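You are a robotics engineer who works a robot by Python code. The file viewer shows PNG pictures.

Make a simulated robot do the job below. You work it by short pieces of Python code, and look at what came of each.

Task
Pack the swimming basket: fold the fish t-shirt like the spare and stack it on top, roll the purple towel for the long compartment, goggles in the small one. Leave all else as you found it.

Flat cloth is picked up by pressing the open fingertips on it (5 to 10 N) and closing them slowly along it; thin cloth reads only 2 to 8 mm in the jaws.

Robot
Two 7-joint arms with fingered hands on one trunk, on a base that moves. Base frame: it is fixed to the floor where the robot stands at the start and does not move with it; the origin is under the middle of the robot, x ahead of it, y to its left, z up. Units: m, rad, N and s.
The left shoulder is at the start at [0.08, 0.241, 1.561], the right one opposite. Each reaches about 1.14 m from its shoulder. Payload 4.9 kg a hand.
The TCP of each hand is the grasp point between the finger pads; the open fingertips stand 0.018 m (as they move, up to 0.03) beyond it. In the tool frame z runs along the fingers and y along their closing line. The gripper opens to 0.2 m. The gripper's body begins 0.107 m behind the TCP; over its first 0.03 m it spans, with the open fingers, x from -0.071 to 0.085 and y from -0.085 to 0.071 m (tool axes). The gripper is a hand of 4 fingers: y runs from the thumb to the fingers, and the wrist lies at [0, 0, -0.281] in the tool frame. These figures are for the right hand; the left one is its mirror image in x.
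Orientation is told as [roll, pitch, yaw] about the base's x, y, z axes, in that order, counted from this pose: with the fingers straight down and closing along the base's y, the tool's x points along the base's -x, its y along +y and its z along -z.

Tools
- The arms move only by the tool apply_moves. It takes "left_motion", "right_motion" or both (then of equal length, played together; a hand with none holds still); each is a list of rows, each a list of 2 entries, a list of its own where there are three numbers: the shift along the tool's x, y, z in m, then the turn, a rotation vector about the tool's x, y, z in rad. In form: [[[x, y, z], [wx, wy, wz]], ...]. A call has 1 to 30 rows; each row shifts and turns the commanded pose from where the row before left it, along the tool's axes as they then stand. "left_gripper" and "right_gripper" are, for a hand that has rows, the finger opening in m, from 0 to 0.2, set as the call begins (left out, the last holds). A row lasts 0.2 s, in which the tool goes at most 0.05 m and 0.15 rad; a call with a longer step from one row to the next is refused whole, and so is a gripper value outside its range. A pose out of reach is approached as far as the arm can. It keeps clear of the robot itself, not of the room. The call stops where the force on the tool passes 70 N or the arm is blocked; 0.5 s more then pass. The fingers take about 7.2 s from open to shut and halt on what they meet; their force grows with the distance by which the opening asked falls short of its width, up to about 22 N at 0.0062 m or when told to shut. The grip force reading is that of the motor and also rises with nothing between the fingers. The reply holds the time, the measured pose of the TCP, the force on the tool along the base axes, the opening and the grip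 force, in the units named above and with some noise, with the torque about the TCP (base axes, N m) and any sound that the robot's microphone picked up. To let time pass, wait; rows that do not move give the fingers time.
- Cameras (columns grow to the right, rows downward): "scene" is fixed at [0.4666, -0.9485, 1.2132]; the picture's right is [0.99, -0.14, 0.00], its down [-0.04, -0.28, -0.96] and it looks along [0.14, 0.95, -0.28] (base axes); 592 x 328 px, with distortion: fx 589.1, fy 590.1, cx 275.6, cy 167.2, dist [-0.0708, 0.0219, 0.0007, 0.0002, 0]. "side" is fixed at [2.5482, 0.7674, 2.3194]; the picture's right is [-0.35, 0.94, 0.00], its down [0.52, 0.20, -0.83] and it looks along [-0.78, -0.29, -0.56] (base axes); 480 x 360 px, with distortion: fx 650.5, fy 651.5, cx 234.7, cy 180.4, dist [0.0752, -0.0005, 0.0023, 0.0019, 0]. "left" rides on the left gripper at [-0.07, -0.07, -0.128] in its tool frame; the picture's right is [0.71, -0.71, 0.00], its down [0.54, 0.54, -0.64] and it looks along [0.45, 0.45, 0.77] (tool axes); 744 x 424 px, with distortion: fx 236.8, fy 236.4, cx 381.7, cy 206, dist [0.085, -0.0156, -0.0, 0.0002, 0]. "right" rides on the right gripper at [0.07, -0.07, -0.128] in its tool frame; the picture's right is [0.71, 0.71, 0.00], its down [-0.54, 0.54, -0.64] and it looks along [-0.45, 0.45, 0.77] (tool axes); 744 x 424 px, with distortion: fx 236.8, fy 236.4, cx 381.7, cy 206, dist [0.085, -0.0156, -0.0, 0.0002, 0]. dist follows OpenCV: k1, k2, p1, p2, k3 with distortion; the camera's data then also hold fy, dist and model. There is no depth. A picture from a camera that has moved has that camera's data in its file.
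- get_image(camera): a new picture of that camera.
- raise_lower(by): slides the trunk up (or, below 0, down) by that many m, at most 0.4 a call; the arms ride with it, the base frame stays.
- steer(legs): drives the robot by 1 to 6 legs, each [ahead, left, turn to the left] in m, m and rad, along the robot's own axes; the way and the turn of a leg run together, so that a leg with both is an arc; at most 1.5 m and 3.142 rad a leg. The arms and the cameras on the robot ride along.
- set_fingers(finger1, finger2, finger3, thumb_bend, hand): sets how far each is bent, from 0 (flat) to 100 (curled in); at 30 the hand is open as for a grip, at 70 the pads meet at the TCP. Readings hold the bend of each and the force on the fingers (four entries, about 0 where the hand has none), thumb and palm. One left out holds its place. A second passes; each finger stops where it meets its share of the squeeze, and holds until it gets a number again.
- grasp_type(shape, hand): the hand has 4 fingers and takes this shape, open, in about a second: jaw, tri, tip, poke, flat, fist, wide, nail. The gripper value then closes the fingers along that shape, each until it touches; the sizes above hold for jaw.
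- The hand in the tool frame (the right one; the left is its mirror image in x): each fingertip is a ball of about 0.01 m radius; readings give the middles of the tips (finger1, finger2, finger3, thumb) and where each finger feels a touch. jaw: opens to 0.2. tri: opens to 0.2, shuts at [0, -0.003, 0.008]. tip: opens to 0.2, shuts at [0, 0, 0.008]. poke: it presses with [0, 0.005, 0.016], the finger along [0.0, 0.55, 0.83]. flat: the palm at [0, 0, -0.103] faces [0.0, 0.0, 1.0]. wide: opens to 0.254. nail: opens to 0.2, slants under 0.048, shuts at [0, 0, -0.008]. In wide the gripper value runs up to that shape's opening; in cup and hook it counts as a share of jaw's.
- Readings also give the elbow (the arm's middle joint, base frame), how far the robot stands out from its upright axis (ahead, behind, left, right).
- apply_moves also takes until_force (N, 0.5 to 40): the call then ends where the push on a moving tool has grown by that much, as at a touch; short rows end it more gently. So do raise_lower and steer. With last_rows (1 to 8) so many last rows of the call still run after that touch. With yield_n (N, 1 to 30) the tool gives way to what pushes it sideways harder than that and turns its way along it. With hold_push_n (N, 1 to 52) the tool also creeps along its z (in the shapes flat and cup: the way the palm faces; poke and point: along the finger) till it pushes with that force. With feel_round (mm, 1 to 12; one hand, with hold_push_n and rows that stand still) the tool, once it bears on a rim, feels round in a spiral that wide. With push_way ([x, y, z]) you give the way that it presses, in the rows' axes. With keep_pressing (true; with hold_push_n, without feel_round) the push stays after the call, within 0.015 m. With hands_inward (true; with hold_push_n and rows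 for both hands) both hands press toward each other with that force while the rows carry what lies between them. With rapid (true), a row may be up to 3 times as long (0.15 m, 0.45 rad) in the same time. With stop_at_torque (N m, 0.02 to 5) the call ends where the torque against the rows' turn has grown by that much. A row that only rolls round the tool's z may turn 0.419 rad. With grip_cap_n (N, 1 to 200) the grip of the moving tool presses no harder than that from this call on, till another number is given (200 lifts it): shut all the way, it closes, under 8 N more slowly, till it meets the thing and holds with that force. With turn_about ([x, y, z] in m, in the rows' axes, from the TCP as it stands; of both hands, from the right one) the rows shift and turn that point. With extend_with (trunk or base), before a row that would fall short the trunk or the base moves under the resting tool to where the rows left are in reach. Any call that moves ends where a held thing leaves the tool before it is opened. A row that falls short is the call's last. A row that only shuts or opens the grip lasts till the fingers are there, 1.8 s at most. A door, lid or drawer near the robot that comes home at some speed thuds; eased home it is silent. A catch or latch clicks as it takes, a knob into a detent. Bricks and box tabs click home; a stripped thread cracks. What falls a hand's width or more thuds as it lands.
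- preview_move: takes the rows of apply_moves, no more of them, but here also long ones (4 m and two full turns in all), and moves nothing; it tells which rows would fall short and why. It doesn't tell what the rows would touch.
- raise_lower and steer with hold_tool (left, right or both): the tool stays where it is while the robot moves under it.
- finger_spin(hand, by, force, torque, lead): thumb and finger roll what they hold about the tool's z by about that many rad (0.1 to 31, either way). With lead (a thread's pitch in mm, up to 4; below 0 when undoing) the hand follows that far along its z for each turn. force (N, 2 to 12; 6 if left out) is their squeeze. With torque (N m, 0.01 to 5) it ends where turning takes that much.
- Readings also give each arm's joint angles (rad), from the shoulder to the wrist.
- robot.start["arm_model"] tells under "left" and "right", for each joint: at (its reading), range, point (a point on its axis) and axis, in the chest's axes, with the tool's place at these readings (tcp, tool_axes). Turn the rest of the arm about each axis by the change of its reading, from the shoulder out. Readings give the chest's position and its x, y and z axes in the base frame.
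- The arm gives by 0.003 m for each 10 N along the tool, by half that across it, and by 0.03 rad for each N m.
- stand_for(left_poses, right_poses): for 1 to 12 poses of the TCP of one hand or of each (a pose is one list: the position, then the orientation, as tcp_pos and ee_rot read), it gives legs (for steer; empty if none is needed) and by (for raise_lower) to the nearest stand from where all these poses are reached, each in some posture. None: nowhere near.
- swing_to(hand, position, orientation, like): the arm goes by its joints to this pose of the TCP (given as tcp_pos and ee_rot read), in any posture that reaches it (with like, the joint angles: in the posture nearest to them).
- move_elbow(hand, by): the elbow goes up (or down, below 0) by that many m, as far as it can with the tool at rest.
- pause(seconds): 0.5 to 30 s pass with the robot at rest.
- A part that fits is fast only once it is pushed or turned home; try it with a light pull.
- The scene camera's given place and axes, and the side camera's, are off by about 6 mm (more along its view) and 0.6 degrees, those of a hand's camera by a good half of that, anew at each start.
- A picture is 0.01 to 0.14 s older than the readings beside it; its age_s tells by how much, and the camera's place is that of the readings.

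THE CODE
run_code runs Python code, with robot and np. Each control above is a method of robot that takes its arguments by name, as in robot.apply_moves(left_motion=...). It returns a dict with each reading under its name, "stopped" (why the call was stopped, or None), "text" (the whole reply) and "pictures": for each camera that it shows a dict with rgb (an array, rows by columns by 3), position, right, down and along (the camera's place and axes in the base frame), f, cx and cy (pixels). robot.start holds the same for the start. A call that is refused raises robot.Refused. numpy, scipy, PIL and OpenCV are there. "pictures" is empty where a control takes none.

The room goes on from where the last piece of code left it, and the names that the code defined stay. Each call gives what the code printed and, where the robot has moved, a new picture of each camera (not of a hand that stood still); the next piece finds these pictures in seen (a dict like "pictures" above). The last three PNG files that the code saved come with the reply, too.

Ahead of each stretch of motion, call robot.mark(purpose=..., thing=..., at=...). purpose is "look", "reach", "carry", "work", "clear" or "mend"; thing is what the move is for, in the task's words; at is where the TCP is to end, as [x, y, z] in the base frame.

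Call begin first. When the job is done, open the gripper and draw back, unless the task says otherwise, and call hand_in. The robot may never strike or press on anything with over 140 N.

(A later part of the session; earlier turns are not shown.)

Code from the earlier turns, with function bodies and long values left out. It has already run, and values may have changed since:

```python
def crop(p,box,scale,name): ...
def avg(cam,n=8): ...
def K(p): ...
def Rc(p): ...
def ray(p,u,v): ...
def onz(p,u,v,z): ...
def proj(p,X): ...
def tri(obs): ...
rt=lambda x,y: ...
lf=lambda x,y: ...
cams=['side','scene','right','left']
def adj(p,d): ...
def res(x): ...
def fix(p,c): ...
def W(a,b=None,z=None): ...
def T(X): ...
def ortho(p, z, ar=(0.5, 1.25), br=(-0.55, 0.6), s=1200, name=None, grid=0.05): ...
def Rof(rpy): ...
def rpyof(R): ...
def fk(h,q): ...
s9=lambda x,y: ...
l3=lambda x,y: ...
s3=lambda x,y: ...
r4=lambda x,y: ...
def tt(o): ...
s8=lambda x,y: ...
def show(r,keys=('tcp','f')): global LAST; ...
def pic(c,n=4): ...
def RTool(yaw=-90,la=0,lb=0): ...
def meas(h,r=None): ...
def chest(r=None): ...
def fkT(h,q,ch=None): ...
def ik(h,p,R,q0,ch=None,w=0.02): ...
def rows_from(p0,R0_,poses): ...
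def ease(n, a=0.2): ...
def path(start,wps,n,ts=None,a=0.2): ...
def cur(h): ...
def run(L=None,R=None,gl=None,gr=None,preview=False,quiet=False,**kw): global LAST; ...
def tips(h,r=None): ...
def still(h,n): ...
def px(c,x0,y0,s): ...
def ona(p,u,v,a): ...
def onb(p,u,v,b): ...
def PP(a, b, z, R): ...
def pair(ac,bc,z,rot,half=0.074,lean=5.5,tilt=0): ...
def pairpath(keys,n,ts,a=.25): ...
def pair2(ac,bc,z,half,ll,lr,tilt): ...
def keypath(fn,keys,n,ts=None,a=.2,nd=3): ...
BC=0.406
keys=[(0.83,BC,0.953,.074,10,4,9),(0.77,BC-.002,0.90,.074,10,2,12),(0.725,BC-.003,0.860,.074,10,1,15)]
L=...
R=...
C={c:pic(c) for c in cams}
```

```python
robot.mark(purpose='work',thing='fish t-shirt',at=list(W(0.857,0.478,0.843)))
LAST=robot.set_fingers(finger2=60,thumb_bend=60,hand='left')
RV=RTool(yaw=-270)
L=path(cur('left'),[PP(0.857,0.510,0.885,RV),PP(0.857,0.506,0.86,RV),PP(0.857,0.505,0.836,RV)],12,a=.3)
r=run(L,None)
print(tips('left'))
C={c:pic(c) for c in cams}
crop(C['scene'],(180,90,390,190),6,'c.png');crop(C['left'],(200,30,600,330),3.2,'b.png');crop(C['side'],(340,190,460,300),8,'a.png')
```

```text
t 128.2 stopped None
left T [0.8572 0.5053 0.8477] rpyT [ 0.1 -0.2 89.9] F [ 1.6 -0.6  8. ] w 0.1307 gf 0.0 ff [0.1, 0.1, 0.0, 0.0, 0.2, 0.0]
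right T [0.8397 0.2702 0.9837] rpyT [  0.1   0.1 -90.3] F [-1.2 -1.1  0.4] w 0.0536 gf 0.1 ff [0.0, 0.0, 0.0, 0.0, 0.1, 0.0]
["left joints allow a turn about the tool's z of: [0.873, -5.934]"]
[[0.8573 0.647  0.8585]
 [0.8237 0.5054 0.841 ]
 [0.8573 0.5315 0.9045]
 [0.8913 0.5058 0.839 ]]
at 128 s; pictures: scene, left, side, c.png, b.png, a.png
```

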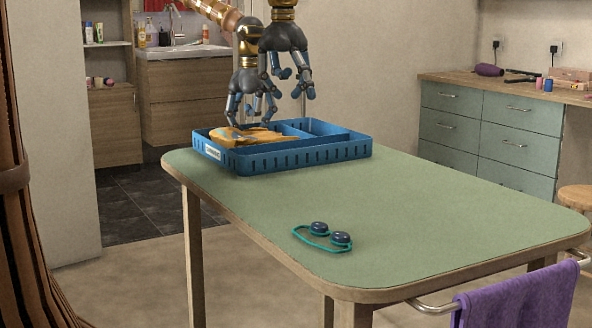

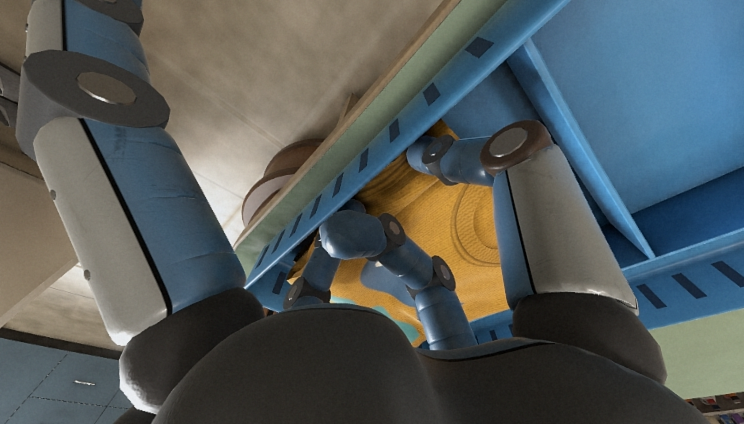

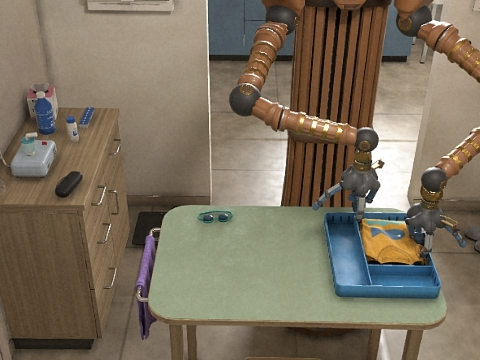

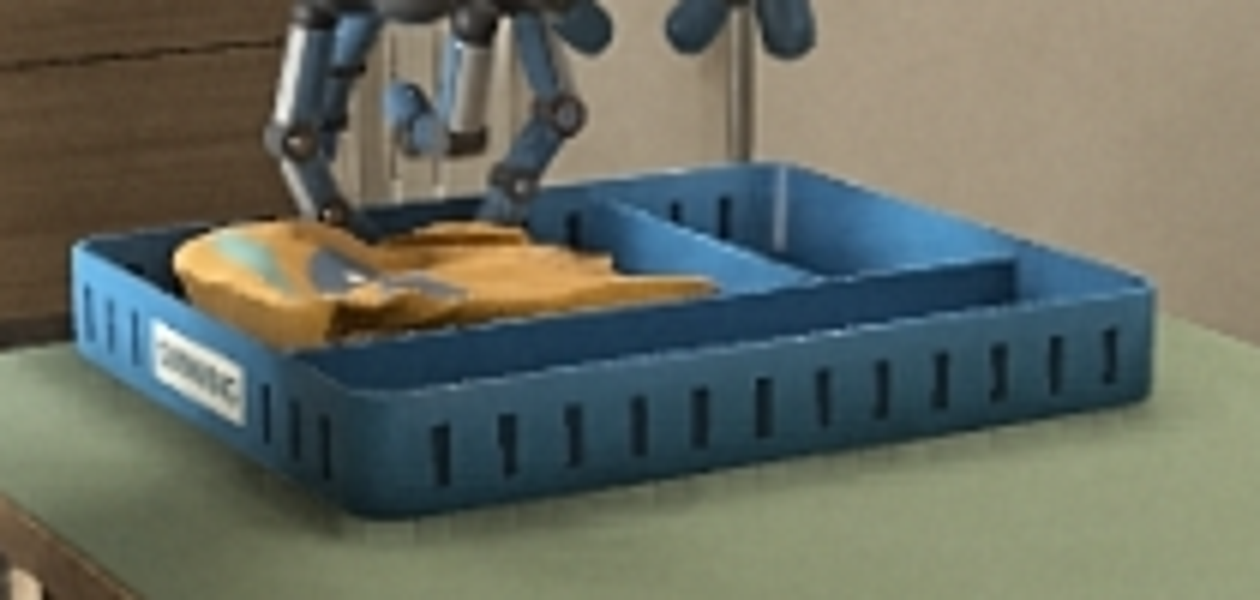

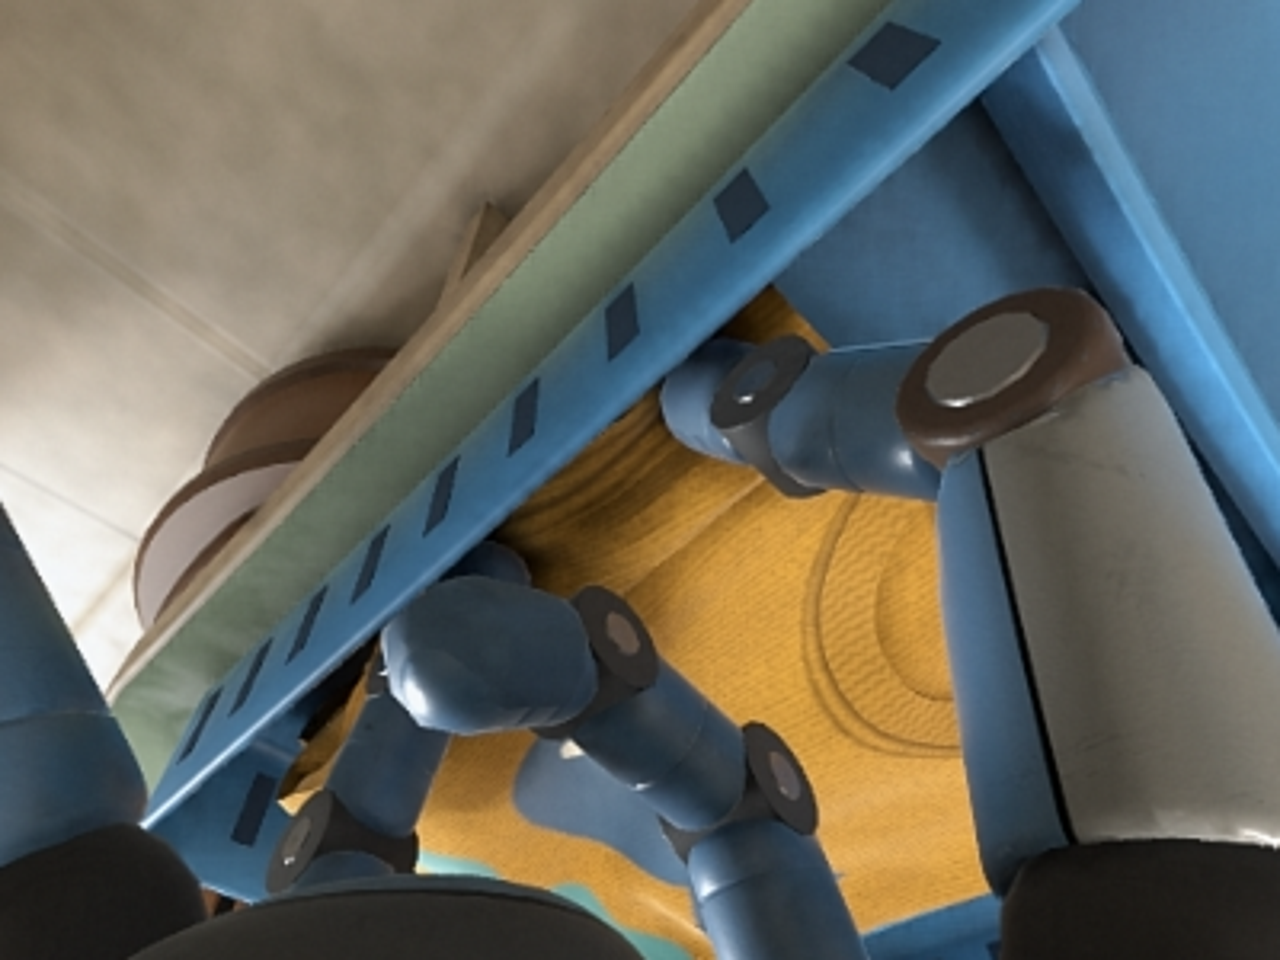

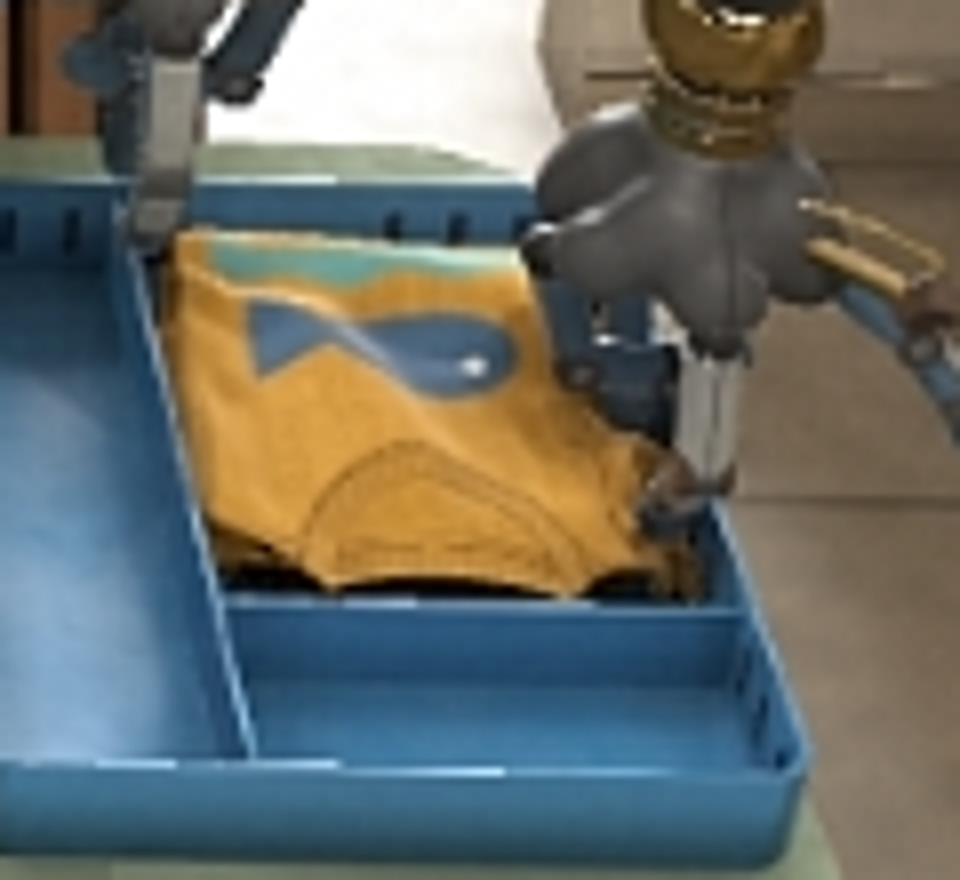

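```python
L=path(cur('left'),[PP(0.857,0.503,0.8385,RV),PP(0.857,0.476,0.8395,RV)],9,a=.3)
r=run(L,None)
crop(pic('left'),(200,30,600,330),3.2,'b.png')
L=path(cur('left'),[PP(0.857,0.477,0.86,RV),PP(0.857,0.482,0.90,RV)],7,a=.3)
r=run(L,None)
C={c:pic(c) for c in cams}
crop(C['scene'],(180,90,390,190),6,'c.png');ortho(C['left'],0.84,ar=(0.64,1.0),br=(0.25,0.58),s=2800,name='a.png',grid=0.02);
```

```text
t 130.3 stopped None
left T [0.8572 0.4781 0.8491] rpyT [ 0.1 -0.4 89.9] F [0.8 1.2 4.8] w 0.1307 gf 0.0 ff [0.1, 0.0, 0.0, 0.0, 0.0, 0.0]
right T [0.8401 0.2703 0.9834] rpyT [  0.1   0.1 -90.3] F [-1.1 -1.   0.1] w 0.0536 gf 0.0 ff [0.1, 0.1, 0.0, 0.0, 0.0, 0.1]
["left joints allow a turn about the tool's z of: [0.873, -5.934]"]
t 131.5 stopped stopped in row 5 (left hand): the held thing left the tool; the commanded pose is now the measured one
left T [0.8563 0.4791 0.8882] rpyT [-0.1 -0.2 89.9] F [ 2.5 -1.2 -0.9] w 0.1307 gf 0.0 ff [0.0, 0.0, 0.0, 0.0, 0.0, 0.0]
right T [0.8402 0.2703 0.9834] rpyT [  0.1   0.1 -90.3] F [-1.1 -0.9  0.1] w 0.0536 gf 0.1 ff [0.1, 0.0, 0.1, 0.0, 0.0, 0.0]
["left joints allow a turn about the tool's z of: [0.873, -5.76]", 'stopped in row 5 (left hand): the held thing left the tool; the commanded pose is now the measured one']
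at 131 s; pictures: scene, left, side, b.png, c.png, a.png
```

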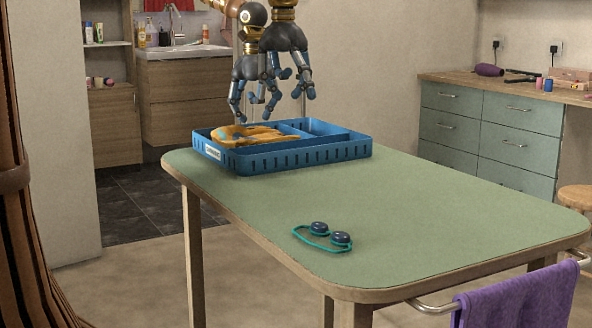

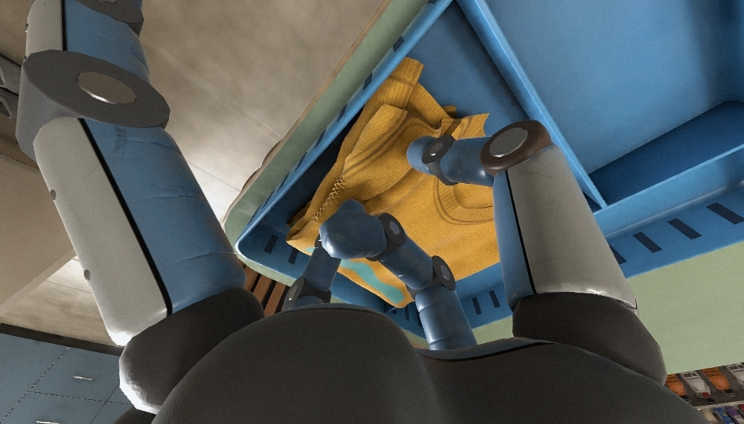

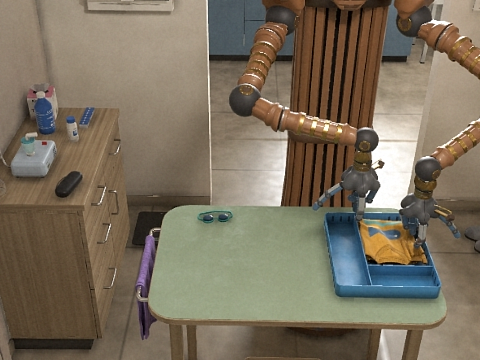

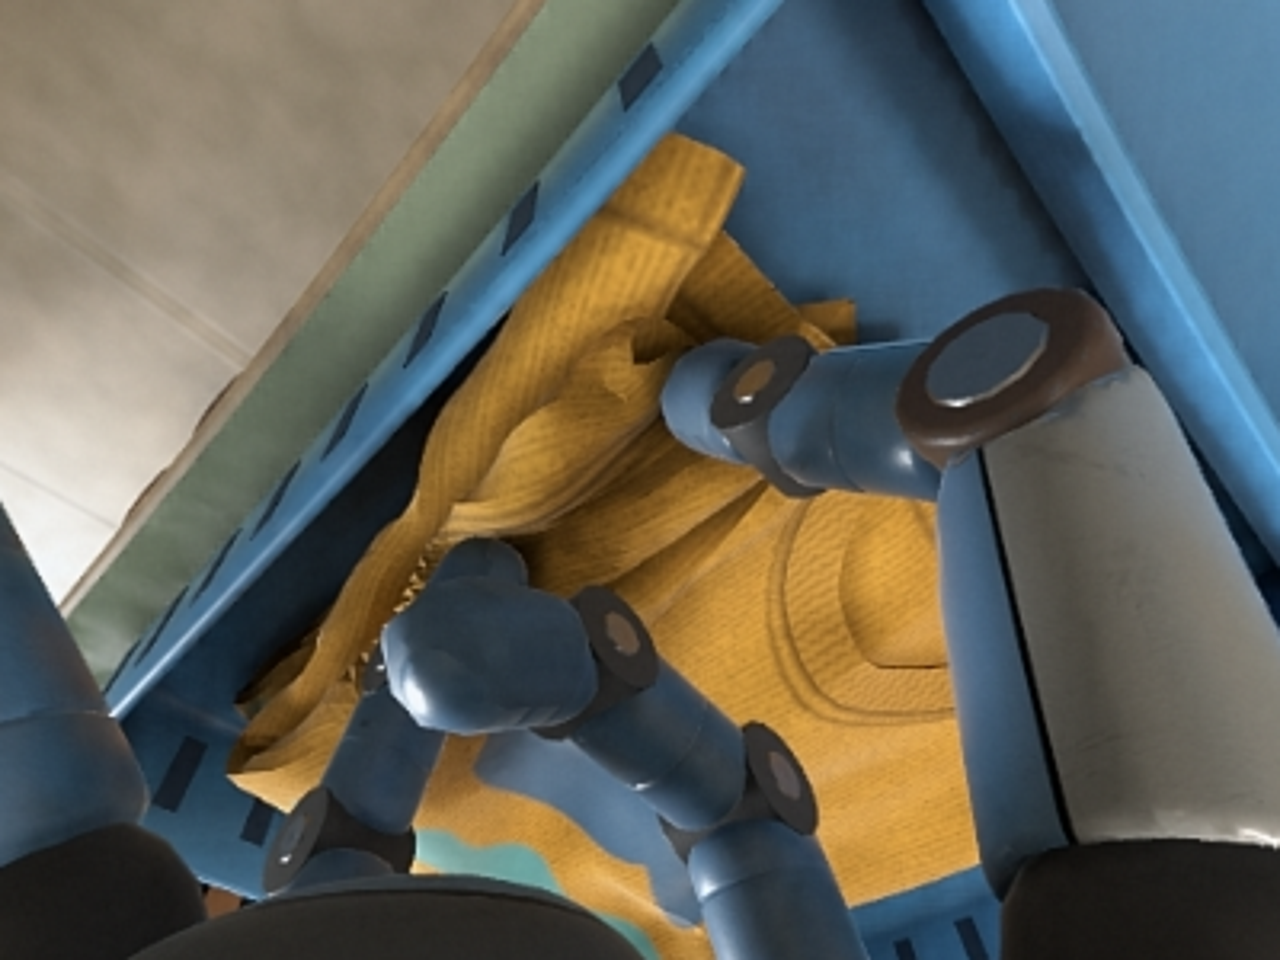

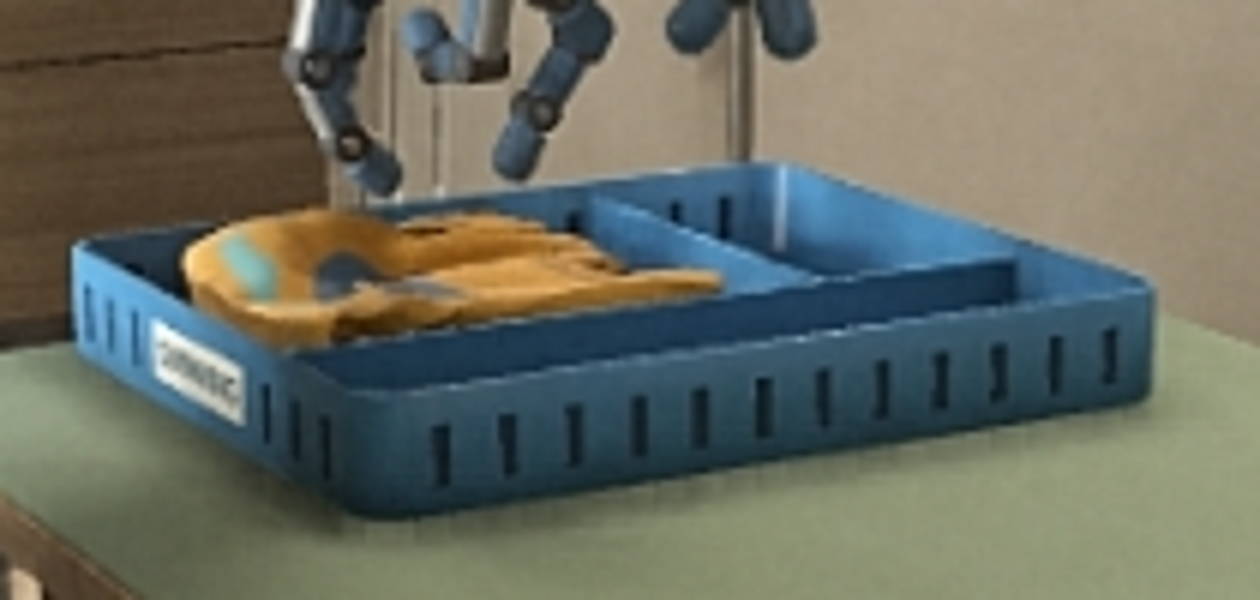

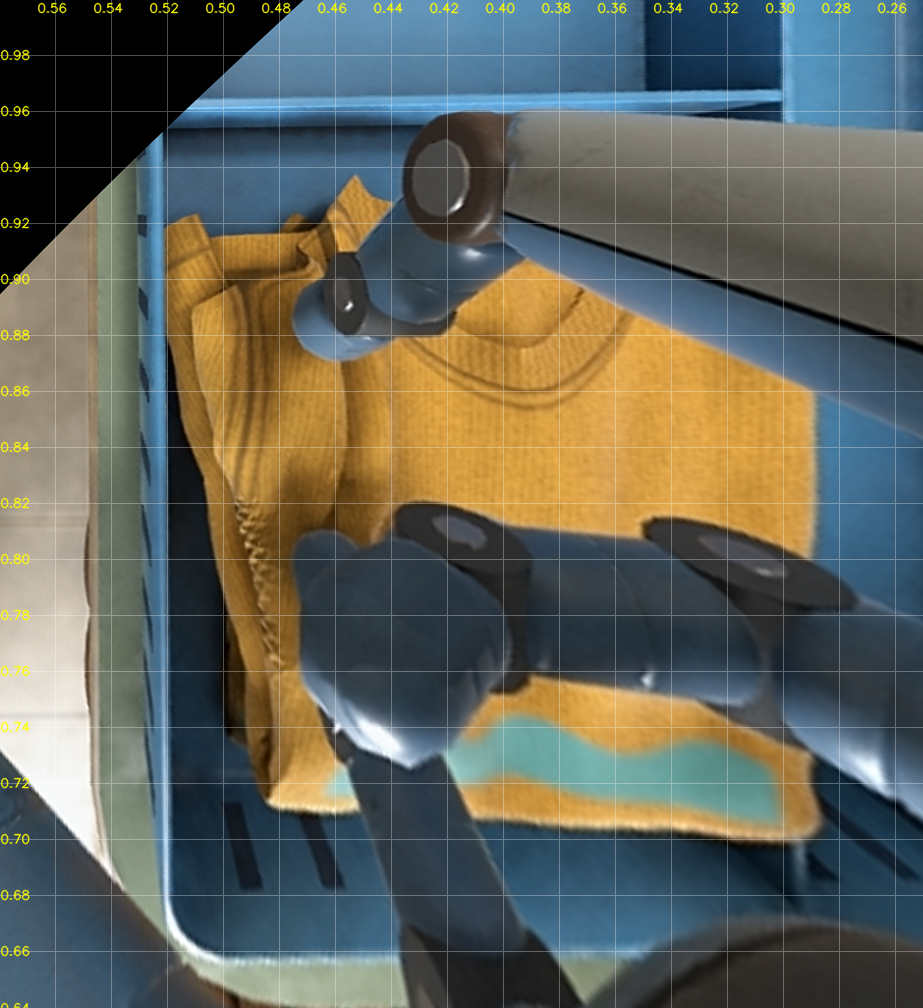

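```python
C={c:pic(c,6) for c in cams}
crop(C['right'],(300,0,660,200),3.8,'a.png');crop(C['left'],(270,40,520,290),4.5,'b.png');crop(C['side'],(345,205,445,285),13,'c.png')
```

```text
at 131 s; pictures: a.png, b.png, c.png
```

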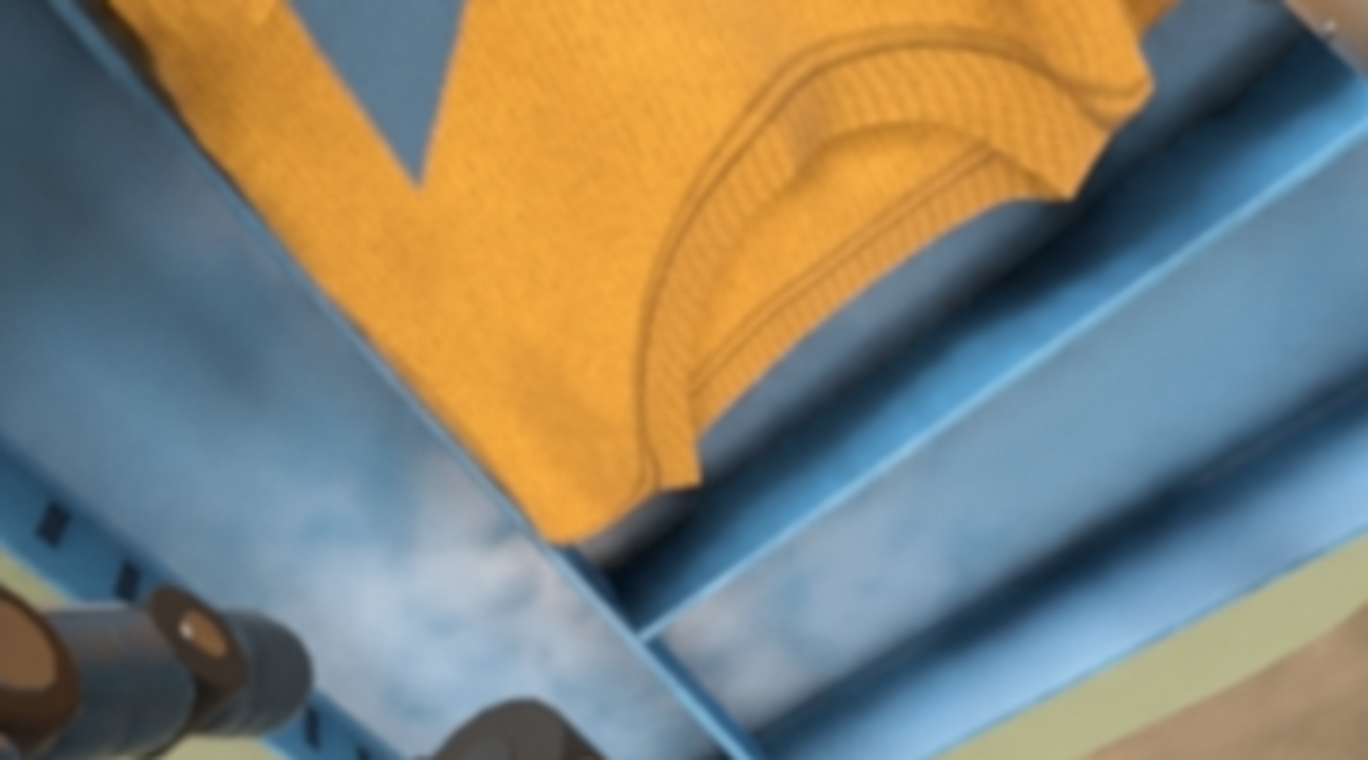

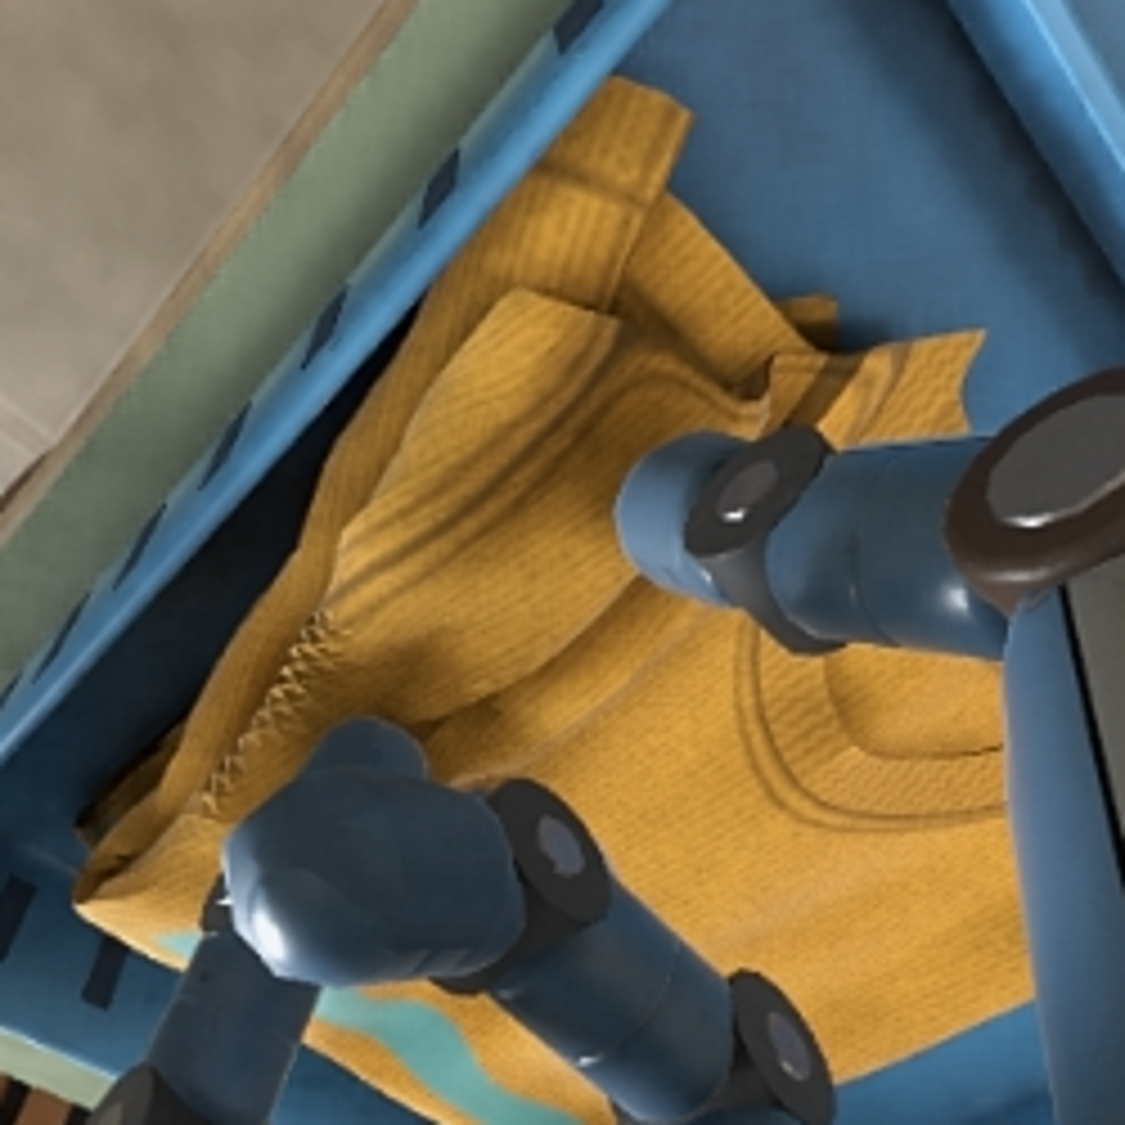

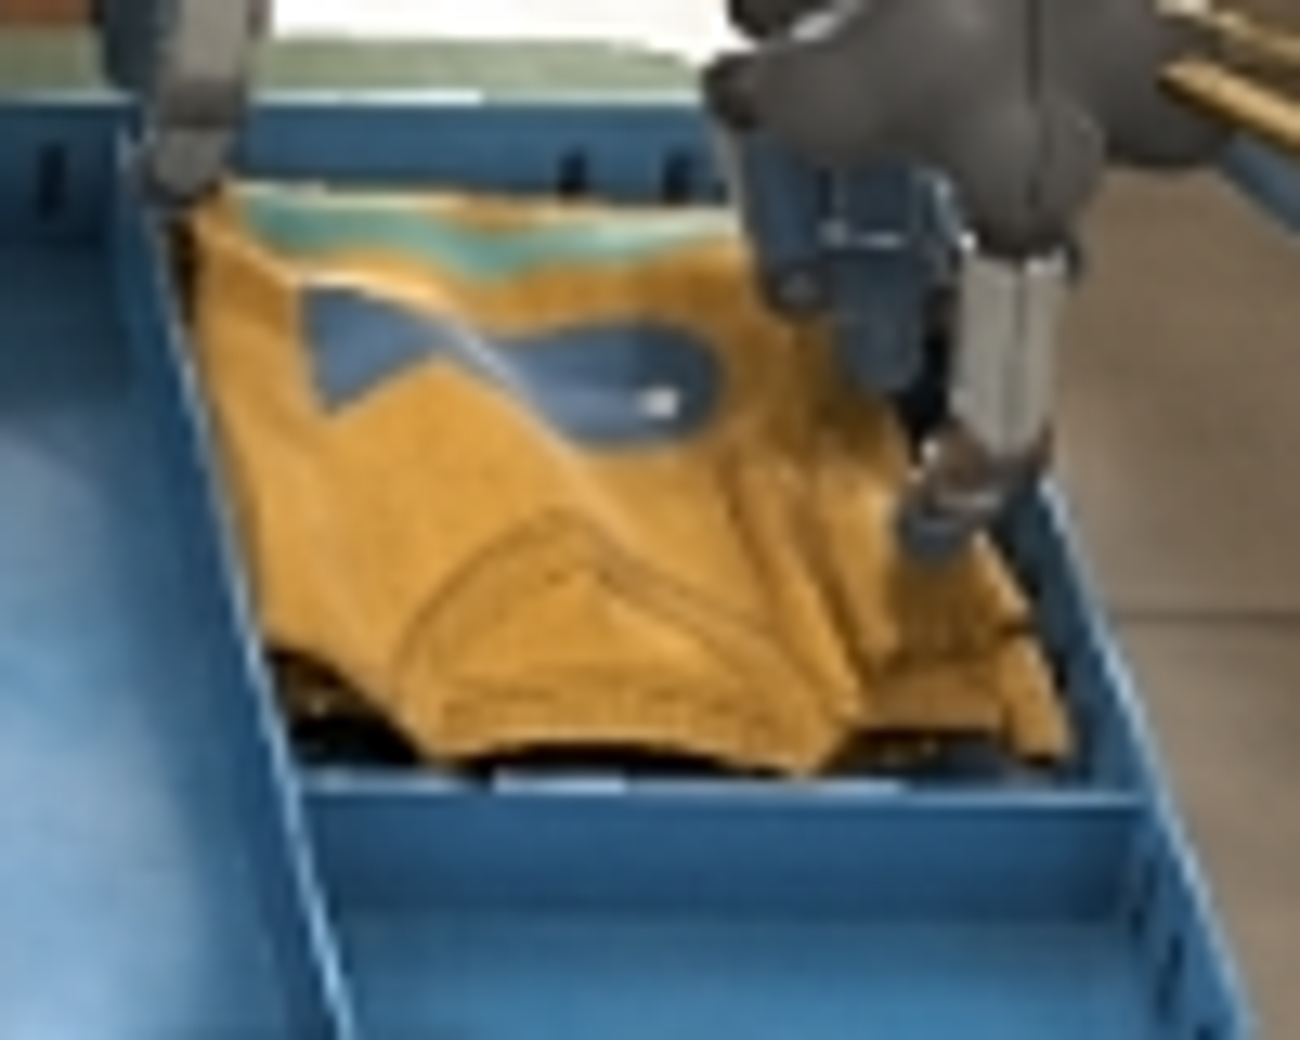

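```python
sd=px('side',345,205,13);lf=px('left',270,40,4.5);rt=px('right',300,0,3.8)
print('collar tip L',tt([sd(812,772),lf(985,330),rt(1073,199)]))
print('collar tip R',tt([sd(432,757),rt(699,487)]))
print('shoulder R',tt([sd(265,648),rt(556,544)]))
print('ridge end L',tt([sd(860,712),lf(773,354),rt(1153,85)]))
print('fish tail',tt([sd(323,415),rt(419,188)]))
print('apex L end',tt([sd(1030,620),lf(520,289)]))
print('hem corner L',tt([sd(1068,752),lf(615,75)]))
print('hem corner L in',tt([sd(1020,757),lf(692,114)]))
print('neck bottom',tt([sd(560,510),rt(790,70)]))
ortho(C['right'],0.845,ar=(0.76,1.0),br=(0.27,0.53),s=3500,name='a.png',grid=0.02);
ortho(C['left'],0.845,ar=(0.76,1.0),br=(0.27,0.53),s=3500,name='b.png',grid=0.02);
print(T(C['left']['position']),T(C['right']['position']))
```

```text
collar tip L (array([0.9384, 0.4456, 0.8294]), [array([0.8, 0.1]), array([1.4, 1.5]), array([-2.5,  0.4])])
collar tip R (array([0.9381, 0.3447, 0.8319]), [array([0.3, 0. ]), array([-0.9,  0.4])])
shoulder R (array([0.9136, 0.3039, 0.847 ]), [array([0.6, 0.1]), array([-1.6,  0.8])])
ridge end L (array([0.9175, 0.4643, 0.8335]), [array([ 1.6, -0.1]), array([11.9,  0.9]), array([-3.7, -7.9])])
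fish tail (array([0.8137, 0.3336, 0.8465]), [array([0.4, 0.1]), array([-1.4,  1. ])])
apex L end (array([0.8897, 0.5093, 0.8412]), [array([0.4, 0.3]), array([0.5, 2.6])])
hem corner L (array([0.9174, 0.5163, 0.8198]), [array([0.4, 0.2]), array([0.5, 2.3])])
hem corner L in (array([0.9222, 0.5034, 0.8212]), [array([0.6, 0.3]), array([0.6, 3.7])])
neck bottom (array([0.8554, 0.397 , 0.8505]), [array([ 2.3, -0.3]), array([-10.3,   8.3])])
[0.9265 0.5493 1.0164] [0.7712 0.3409 1.1136]
at 131 s; pictures: a.png, b.png
```

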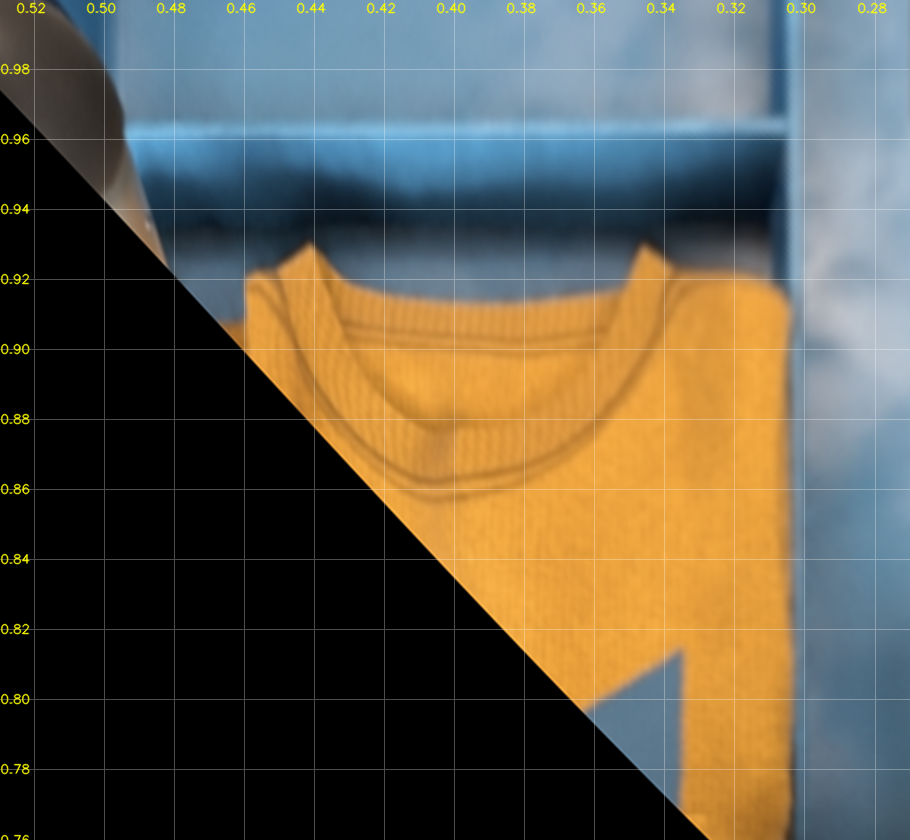

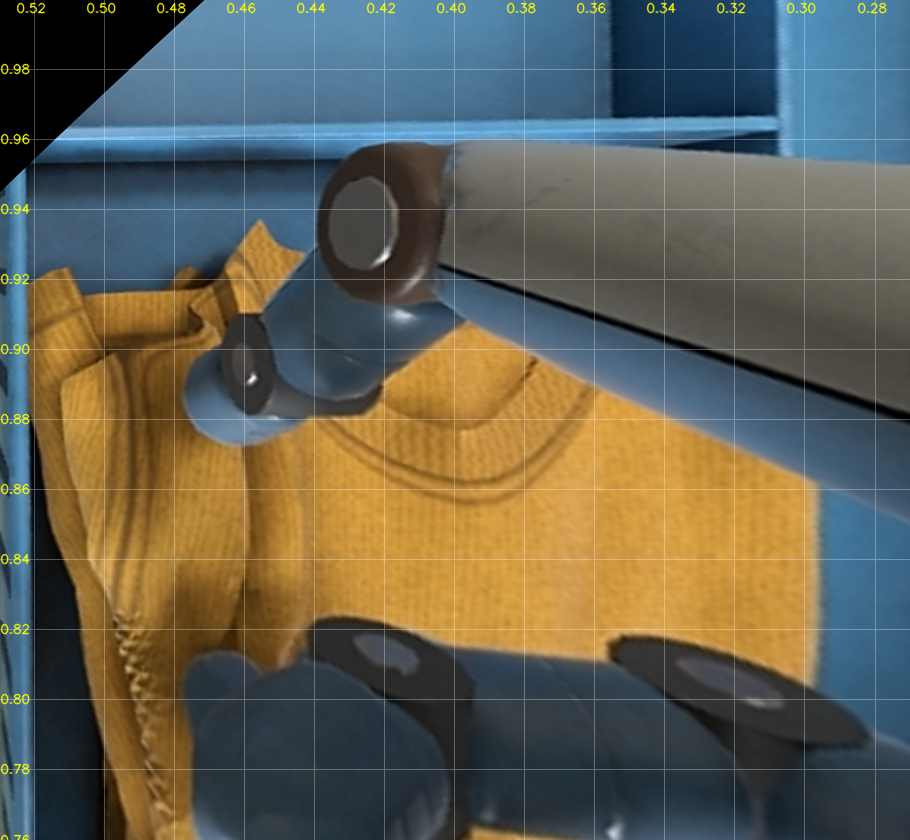

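```python
robot.mark(purpose='mend',thing='fish t-shirt',at=list(W(0.888,0.461,0.85)))
robot.set_fingers(finger2=62,thumb_bend=64,hand='left')
LAST=robot.set_fingers(finger2=63,thumb_bend=63,finger3=48,hand='right')
RLs=RTool(yaw=-180);RRs=RTool(yaw=-90,lb=-15)
L=path(cur('left'),[PP(0.88,0.468,0.895,RTool(yaw=-200)),PP(0.888,0.461,0.875,RLs),PP(0.888,0.461,0.846,RLs)],20,ts=[.6,.8,1],a=.2)
R=path(cur('right'),[PP(0.89,0.31,0.91,RTool(yaw=-90,lb=-12)),PP(0.90,0.324,0.875,RRs),PP(0.90,0.324,0.846,RRs)],20,ts=[.6,.8,1],a=.2)
run(L,R,preview=True)
r=run(L,R)
print(r['left_bend'],r['right_bend'],tips('left'),tips('right'))
C={c:pic(c) for c in cams}
crop(C['right'],(230,60,560,300),4,'a.png');crop(C['left'],(220,60,550,300),4,'b.png')
```

```text
left_motion 20 max step 0.009 0.127
right_motion 20 max step 0.013 0.022
every row is in reach
left fingertips at the last pose, as now bent (base frame): [[0.556, 0.68, 0.864], [0.699, 0.698, 0.846], [0.665, 0.717, 0.911], [0.682, 0.747, 0.848]]
right fingertips at the last pose, as now bent (base frame): [[0.76, 0.562, 0.903], [0.772, 0.609, 0.847], [0.778, 0.508, 0.819], [0.721, 0.592, 0.847]]
t 138.7 stopped None
left T [0.8876 0.4616 0.8547] rpyT [  0.1  -0.3 180. ] F [ 0.4 -2.5 -0.2] w 0.1281 gf 0.1 ff [0.0, 0.0, 0.1, 0.0, 0.0, 0.0]
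right T [0.901  0.3225 0.8545] rpyT [ -0.1  15.  -90.3] F [-1.4 -1.6  0.9] w 0.0593 gf 0.1 ff [0.0, 0.1, 0.0, 0.1, 0.1, 0.1]
["left joints allow a turn about the tool's z of: [2.443, -4.189]", "right joints allow a turn about the tool's z of: [2.094, -4.014]"]
[0.0, 62.0, 100.0, 65.0] [100.0, 63.0, 48.0, 63.0] [[0.746  0.4615 0.8658]
 [0.8876 0.4317 0.8467]
 [0.8616 0.4616 0.9115]
 [0.8878 0.4835 0.849 ]] [[0.9007 0.2836 0.9031]
 [0.9281 0.3243 0.8463]
 [0.9003 0.2621 0.8296]
 [0.8744 0.325  0.8465]]
at 139 s; pictures: scene, right, left, side, a.png, b.png
```

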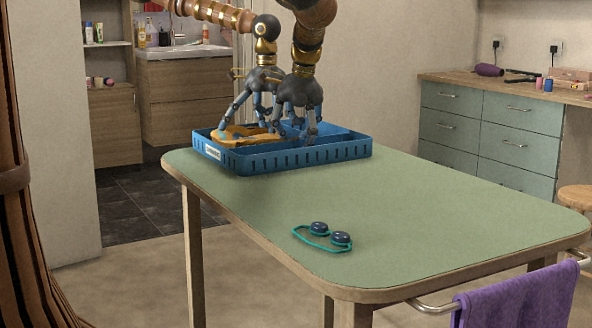

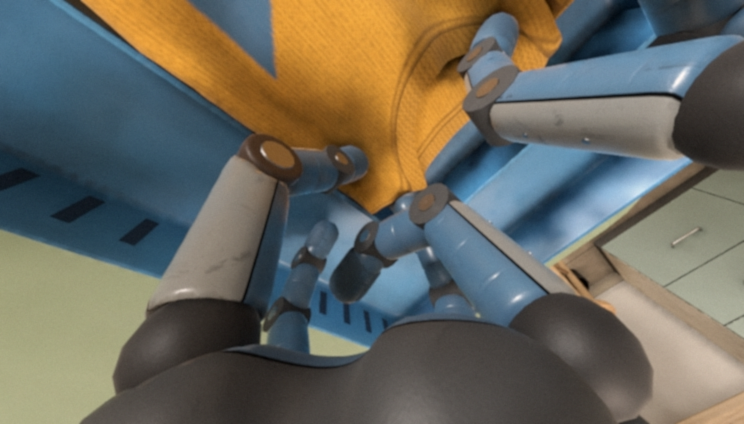

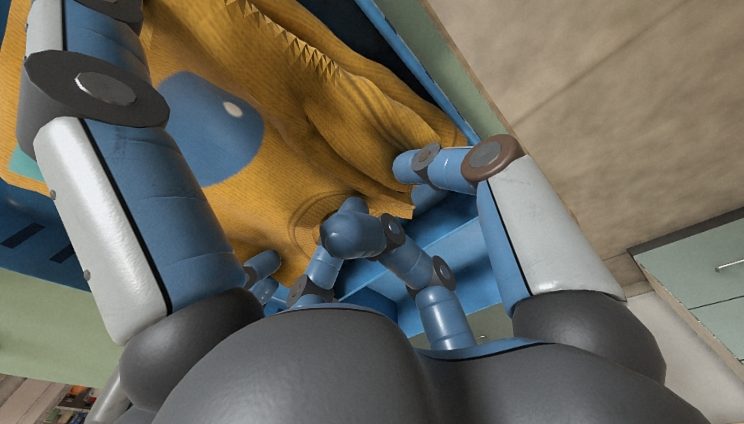

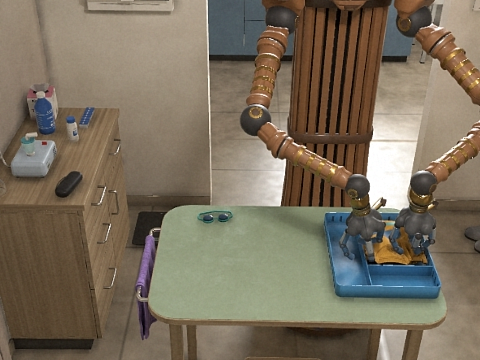

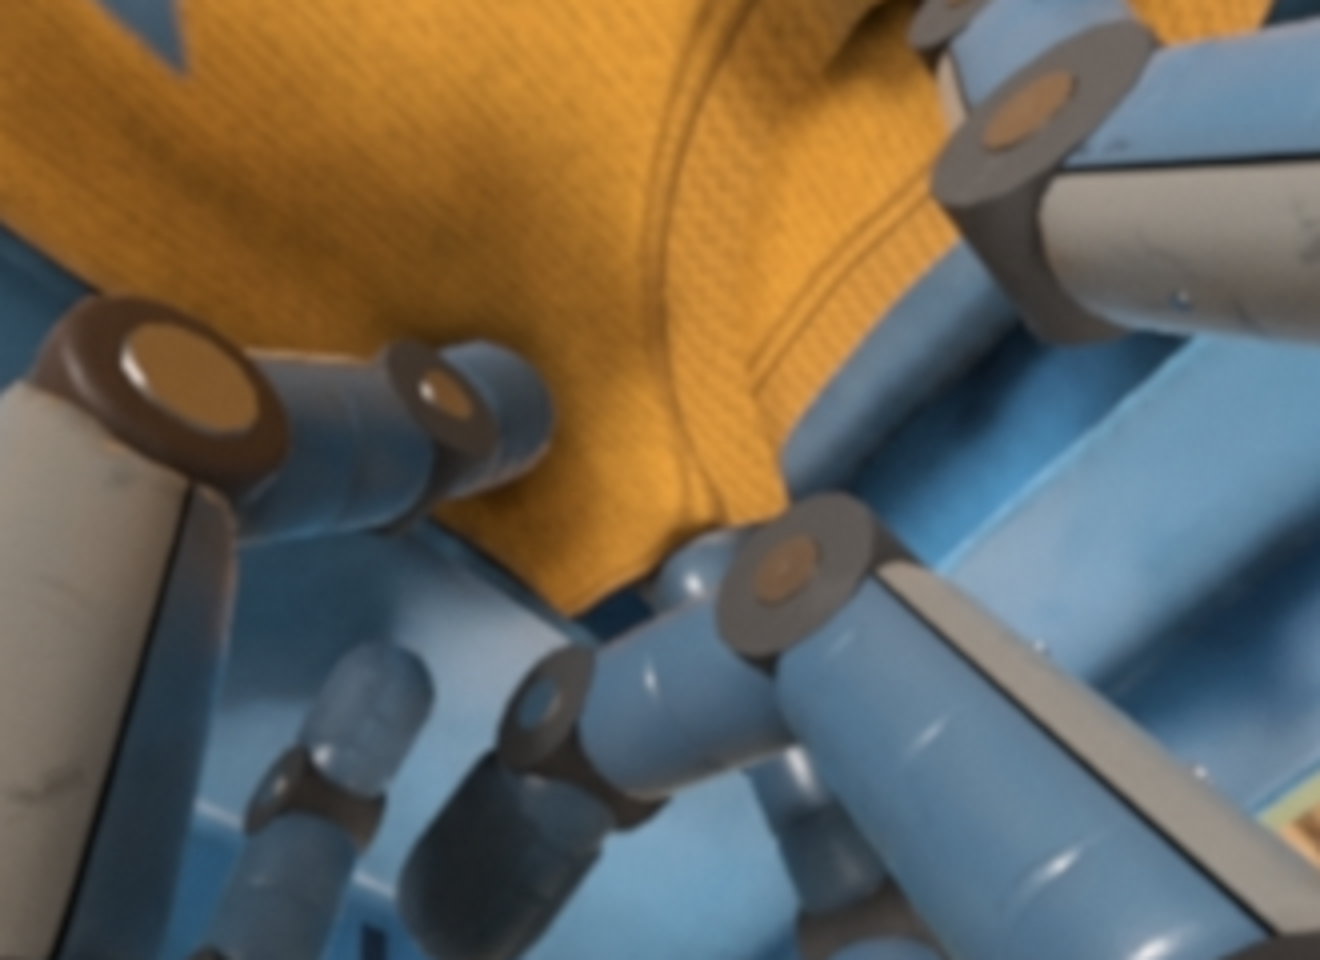

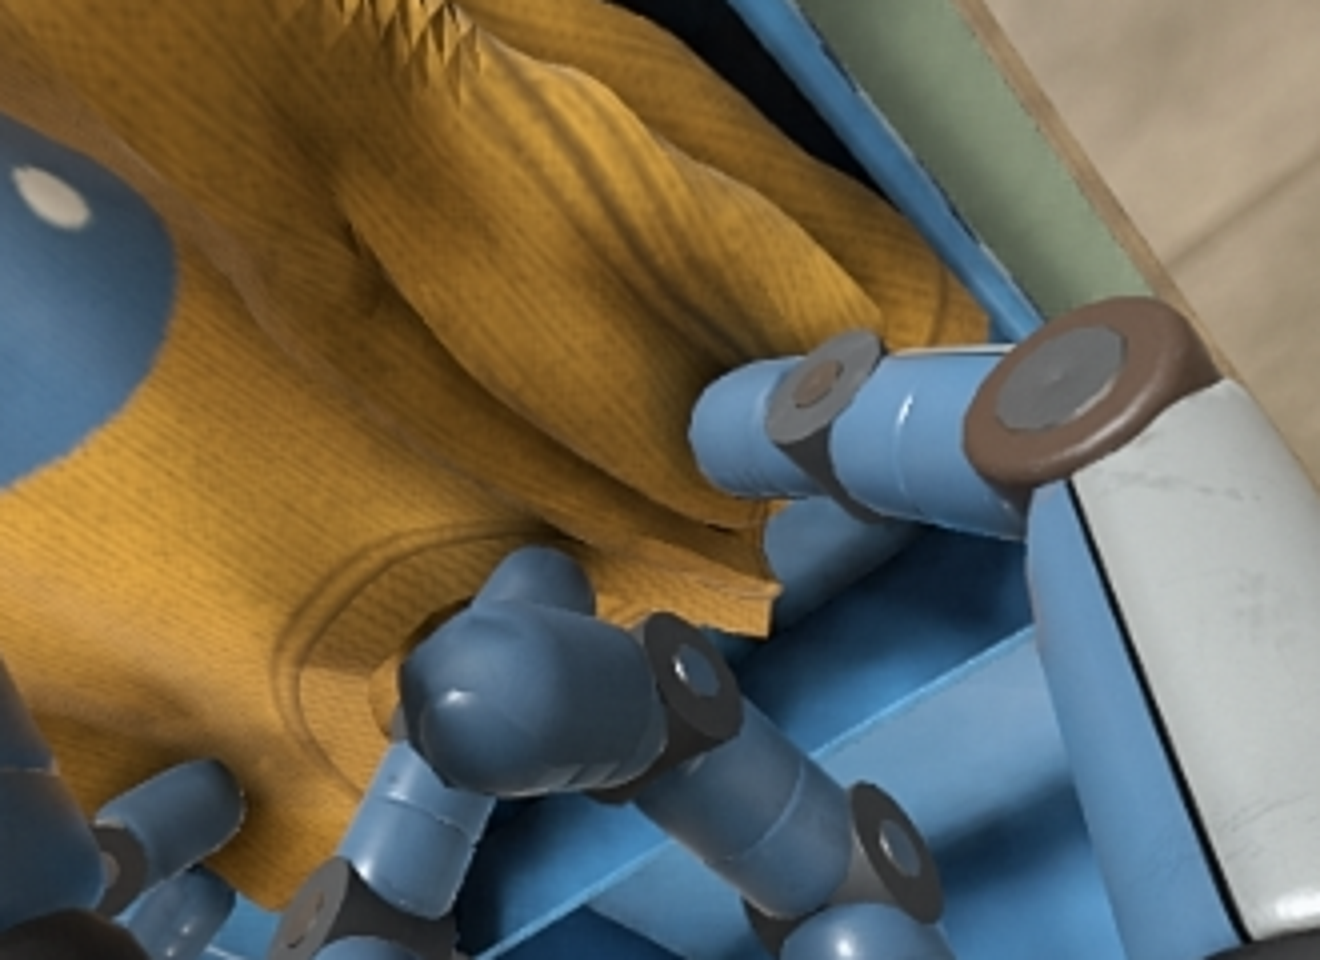

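```python
L=path(cur('left'),[PP(0.889,0.461,0.8375,RLs)],3,a=.25);R=path(cur('right'),[PP(0.899,0.324,0.8375,RRs)],3,a=.25)
L+=[L[-1]]*2;R+=[R[-1]]*2
r=run(L,R)
print(r['left_mean force'],r['right_mean force'],tips('left'),tips('right'))
C={c:pic(c) for c in ('left','right')}
crop(C['right'],(230,60,560,300),4,'a.png');crop(C['left'],(220,60,550,300),4,'b.png')
```

```text
t 140.0 stopped None
left T [0.8894 0.4609 0.8477] rpyT [  0.3  -0.3 179.9] F [-0.3 -1.3  6.5] w 0.1281 gf 0.0 ff [0.0, 0.1, 0.1, 0.1, 0.0, 0.0]
right T [0.9006 0.3233 0.8488] rpyT [ -0.4  15.1 -90.3] F [-1.1  0.4  8.8] w 0.0578 gf 0.2 ff [0.0, 0.1, 0.0, 0.1, 0.0, 0.0]
["left joints allow a turn about the tool's z of: [2.443, -4.189]", "right joints allow a turn about the tool's z of: [2.094, -4.014]"]
[-0.14, -1.35, 6.19] [-1.25, -0.07, 8.59] [[0.7478 0.4612 0.8588]
 [0.8894 0.4315 0.8406]
 [0.8634 0.4612 0.9045]
 [0.8896 0.4828 0.8419]] [[0.9006 0.2843 0.8973]
 [0.9277 0.3251 0.8404]
 [0.8999 0.2629 0.8238]
 [0.8756 0.3251 0.8418]]
at 140 s; pictures: scene, right, left, side, a.png, b.png
```

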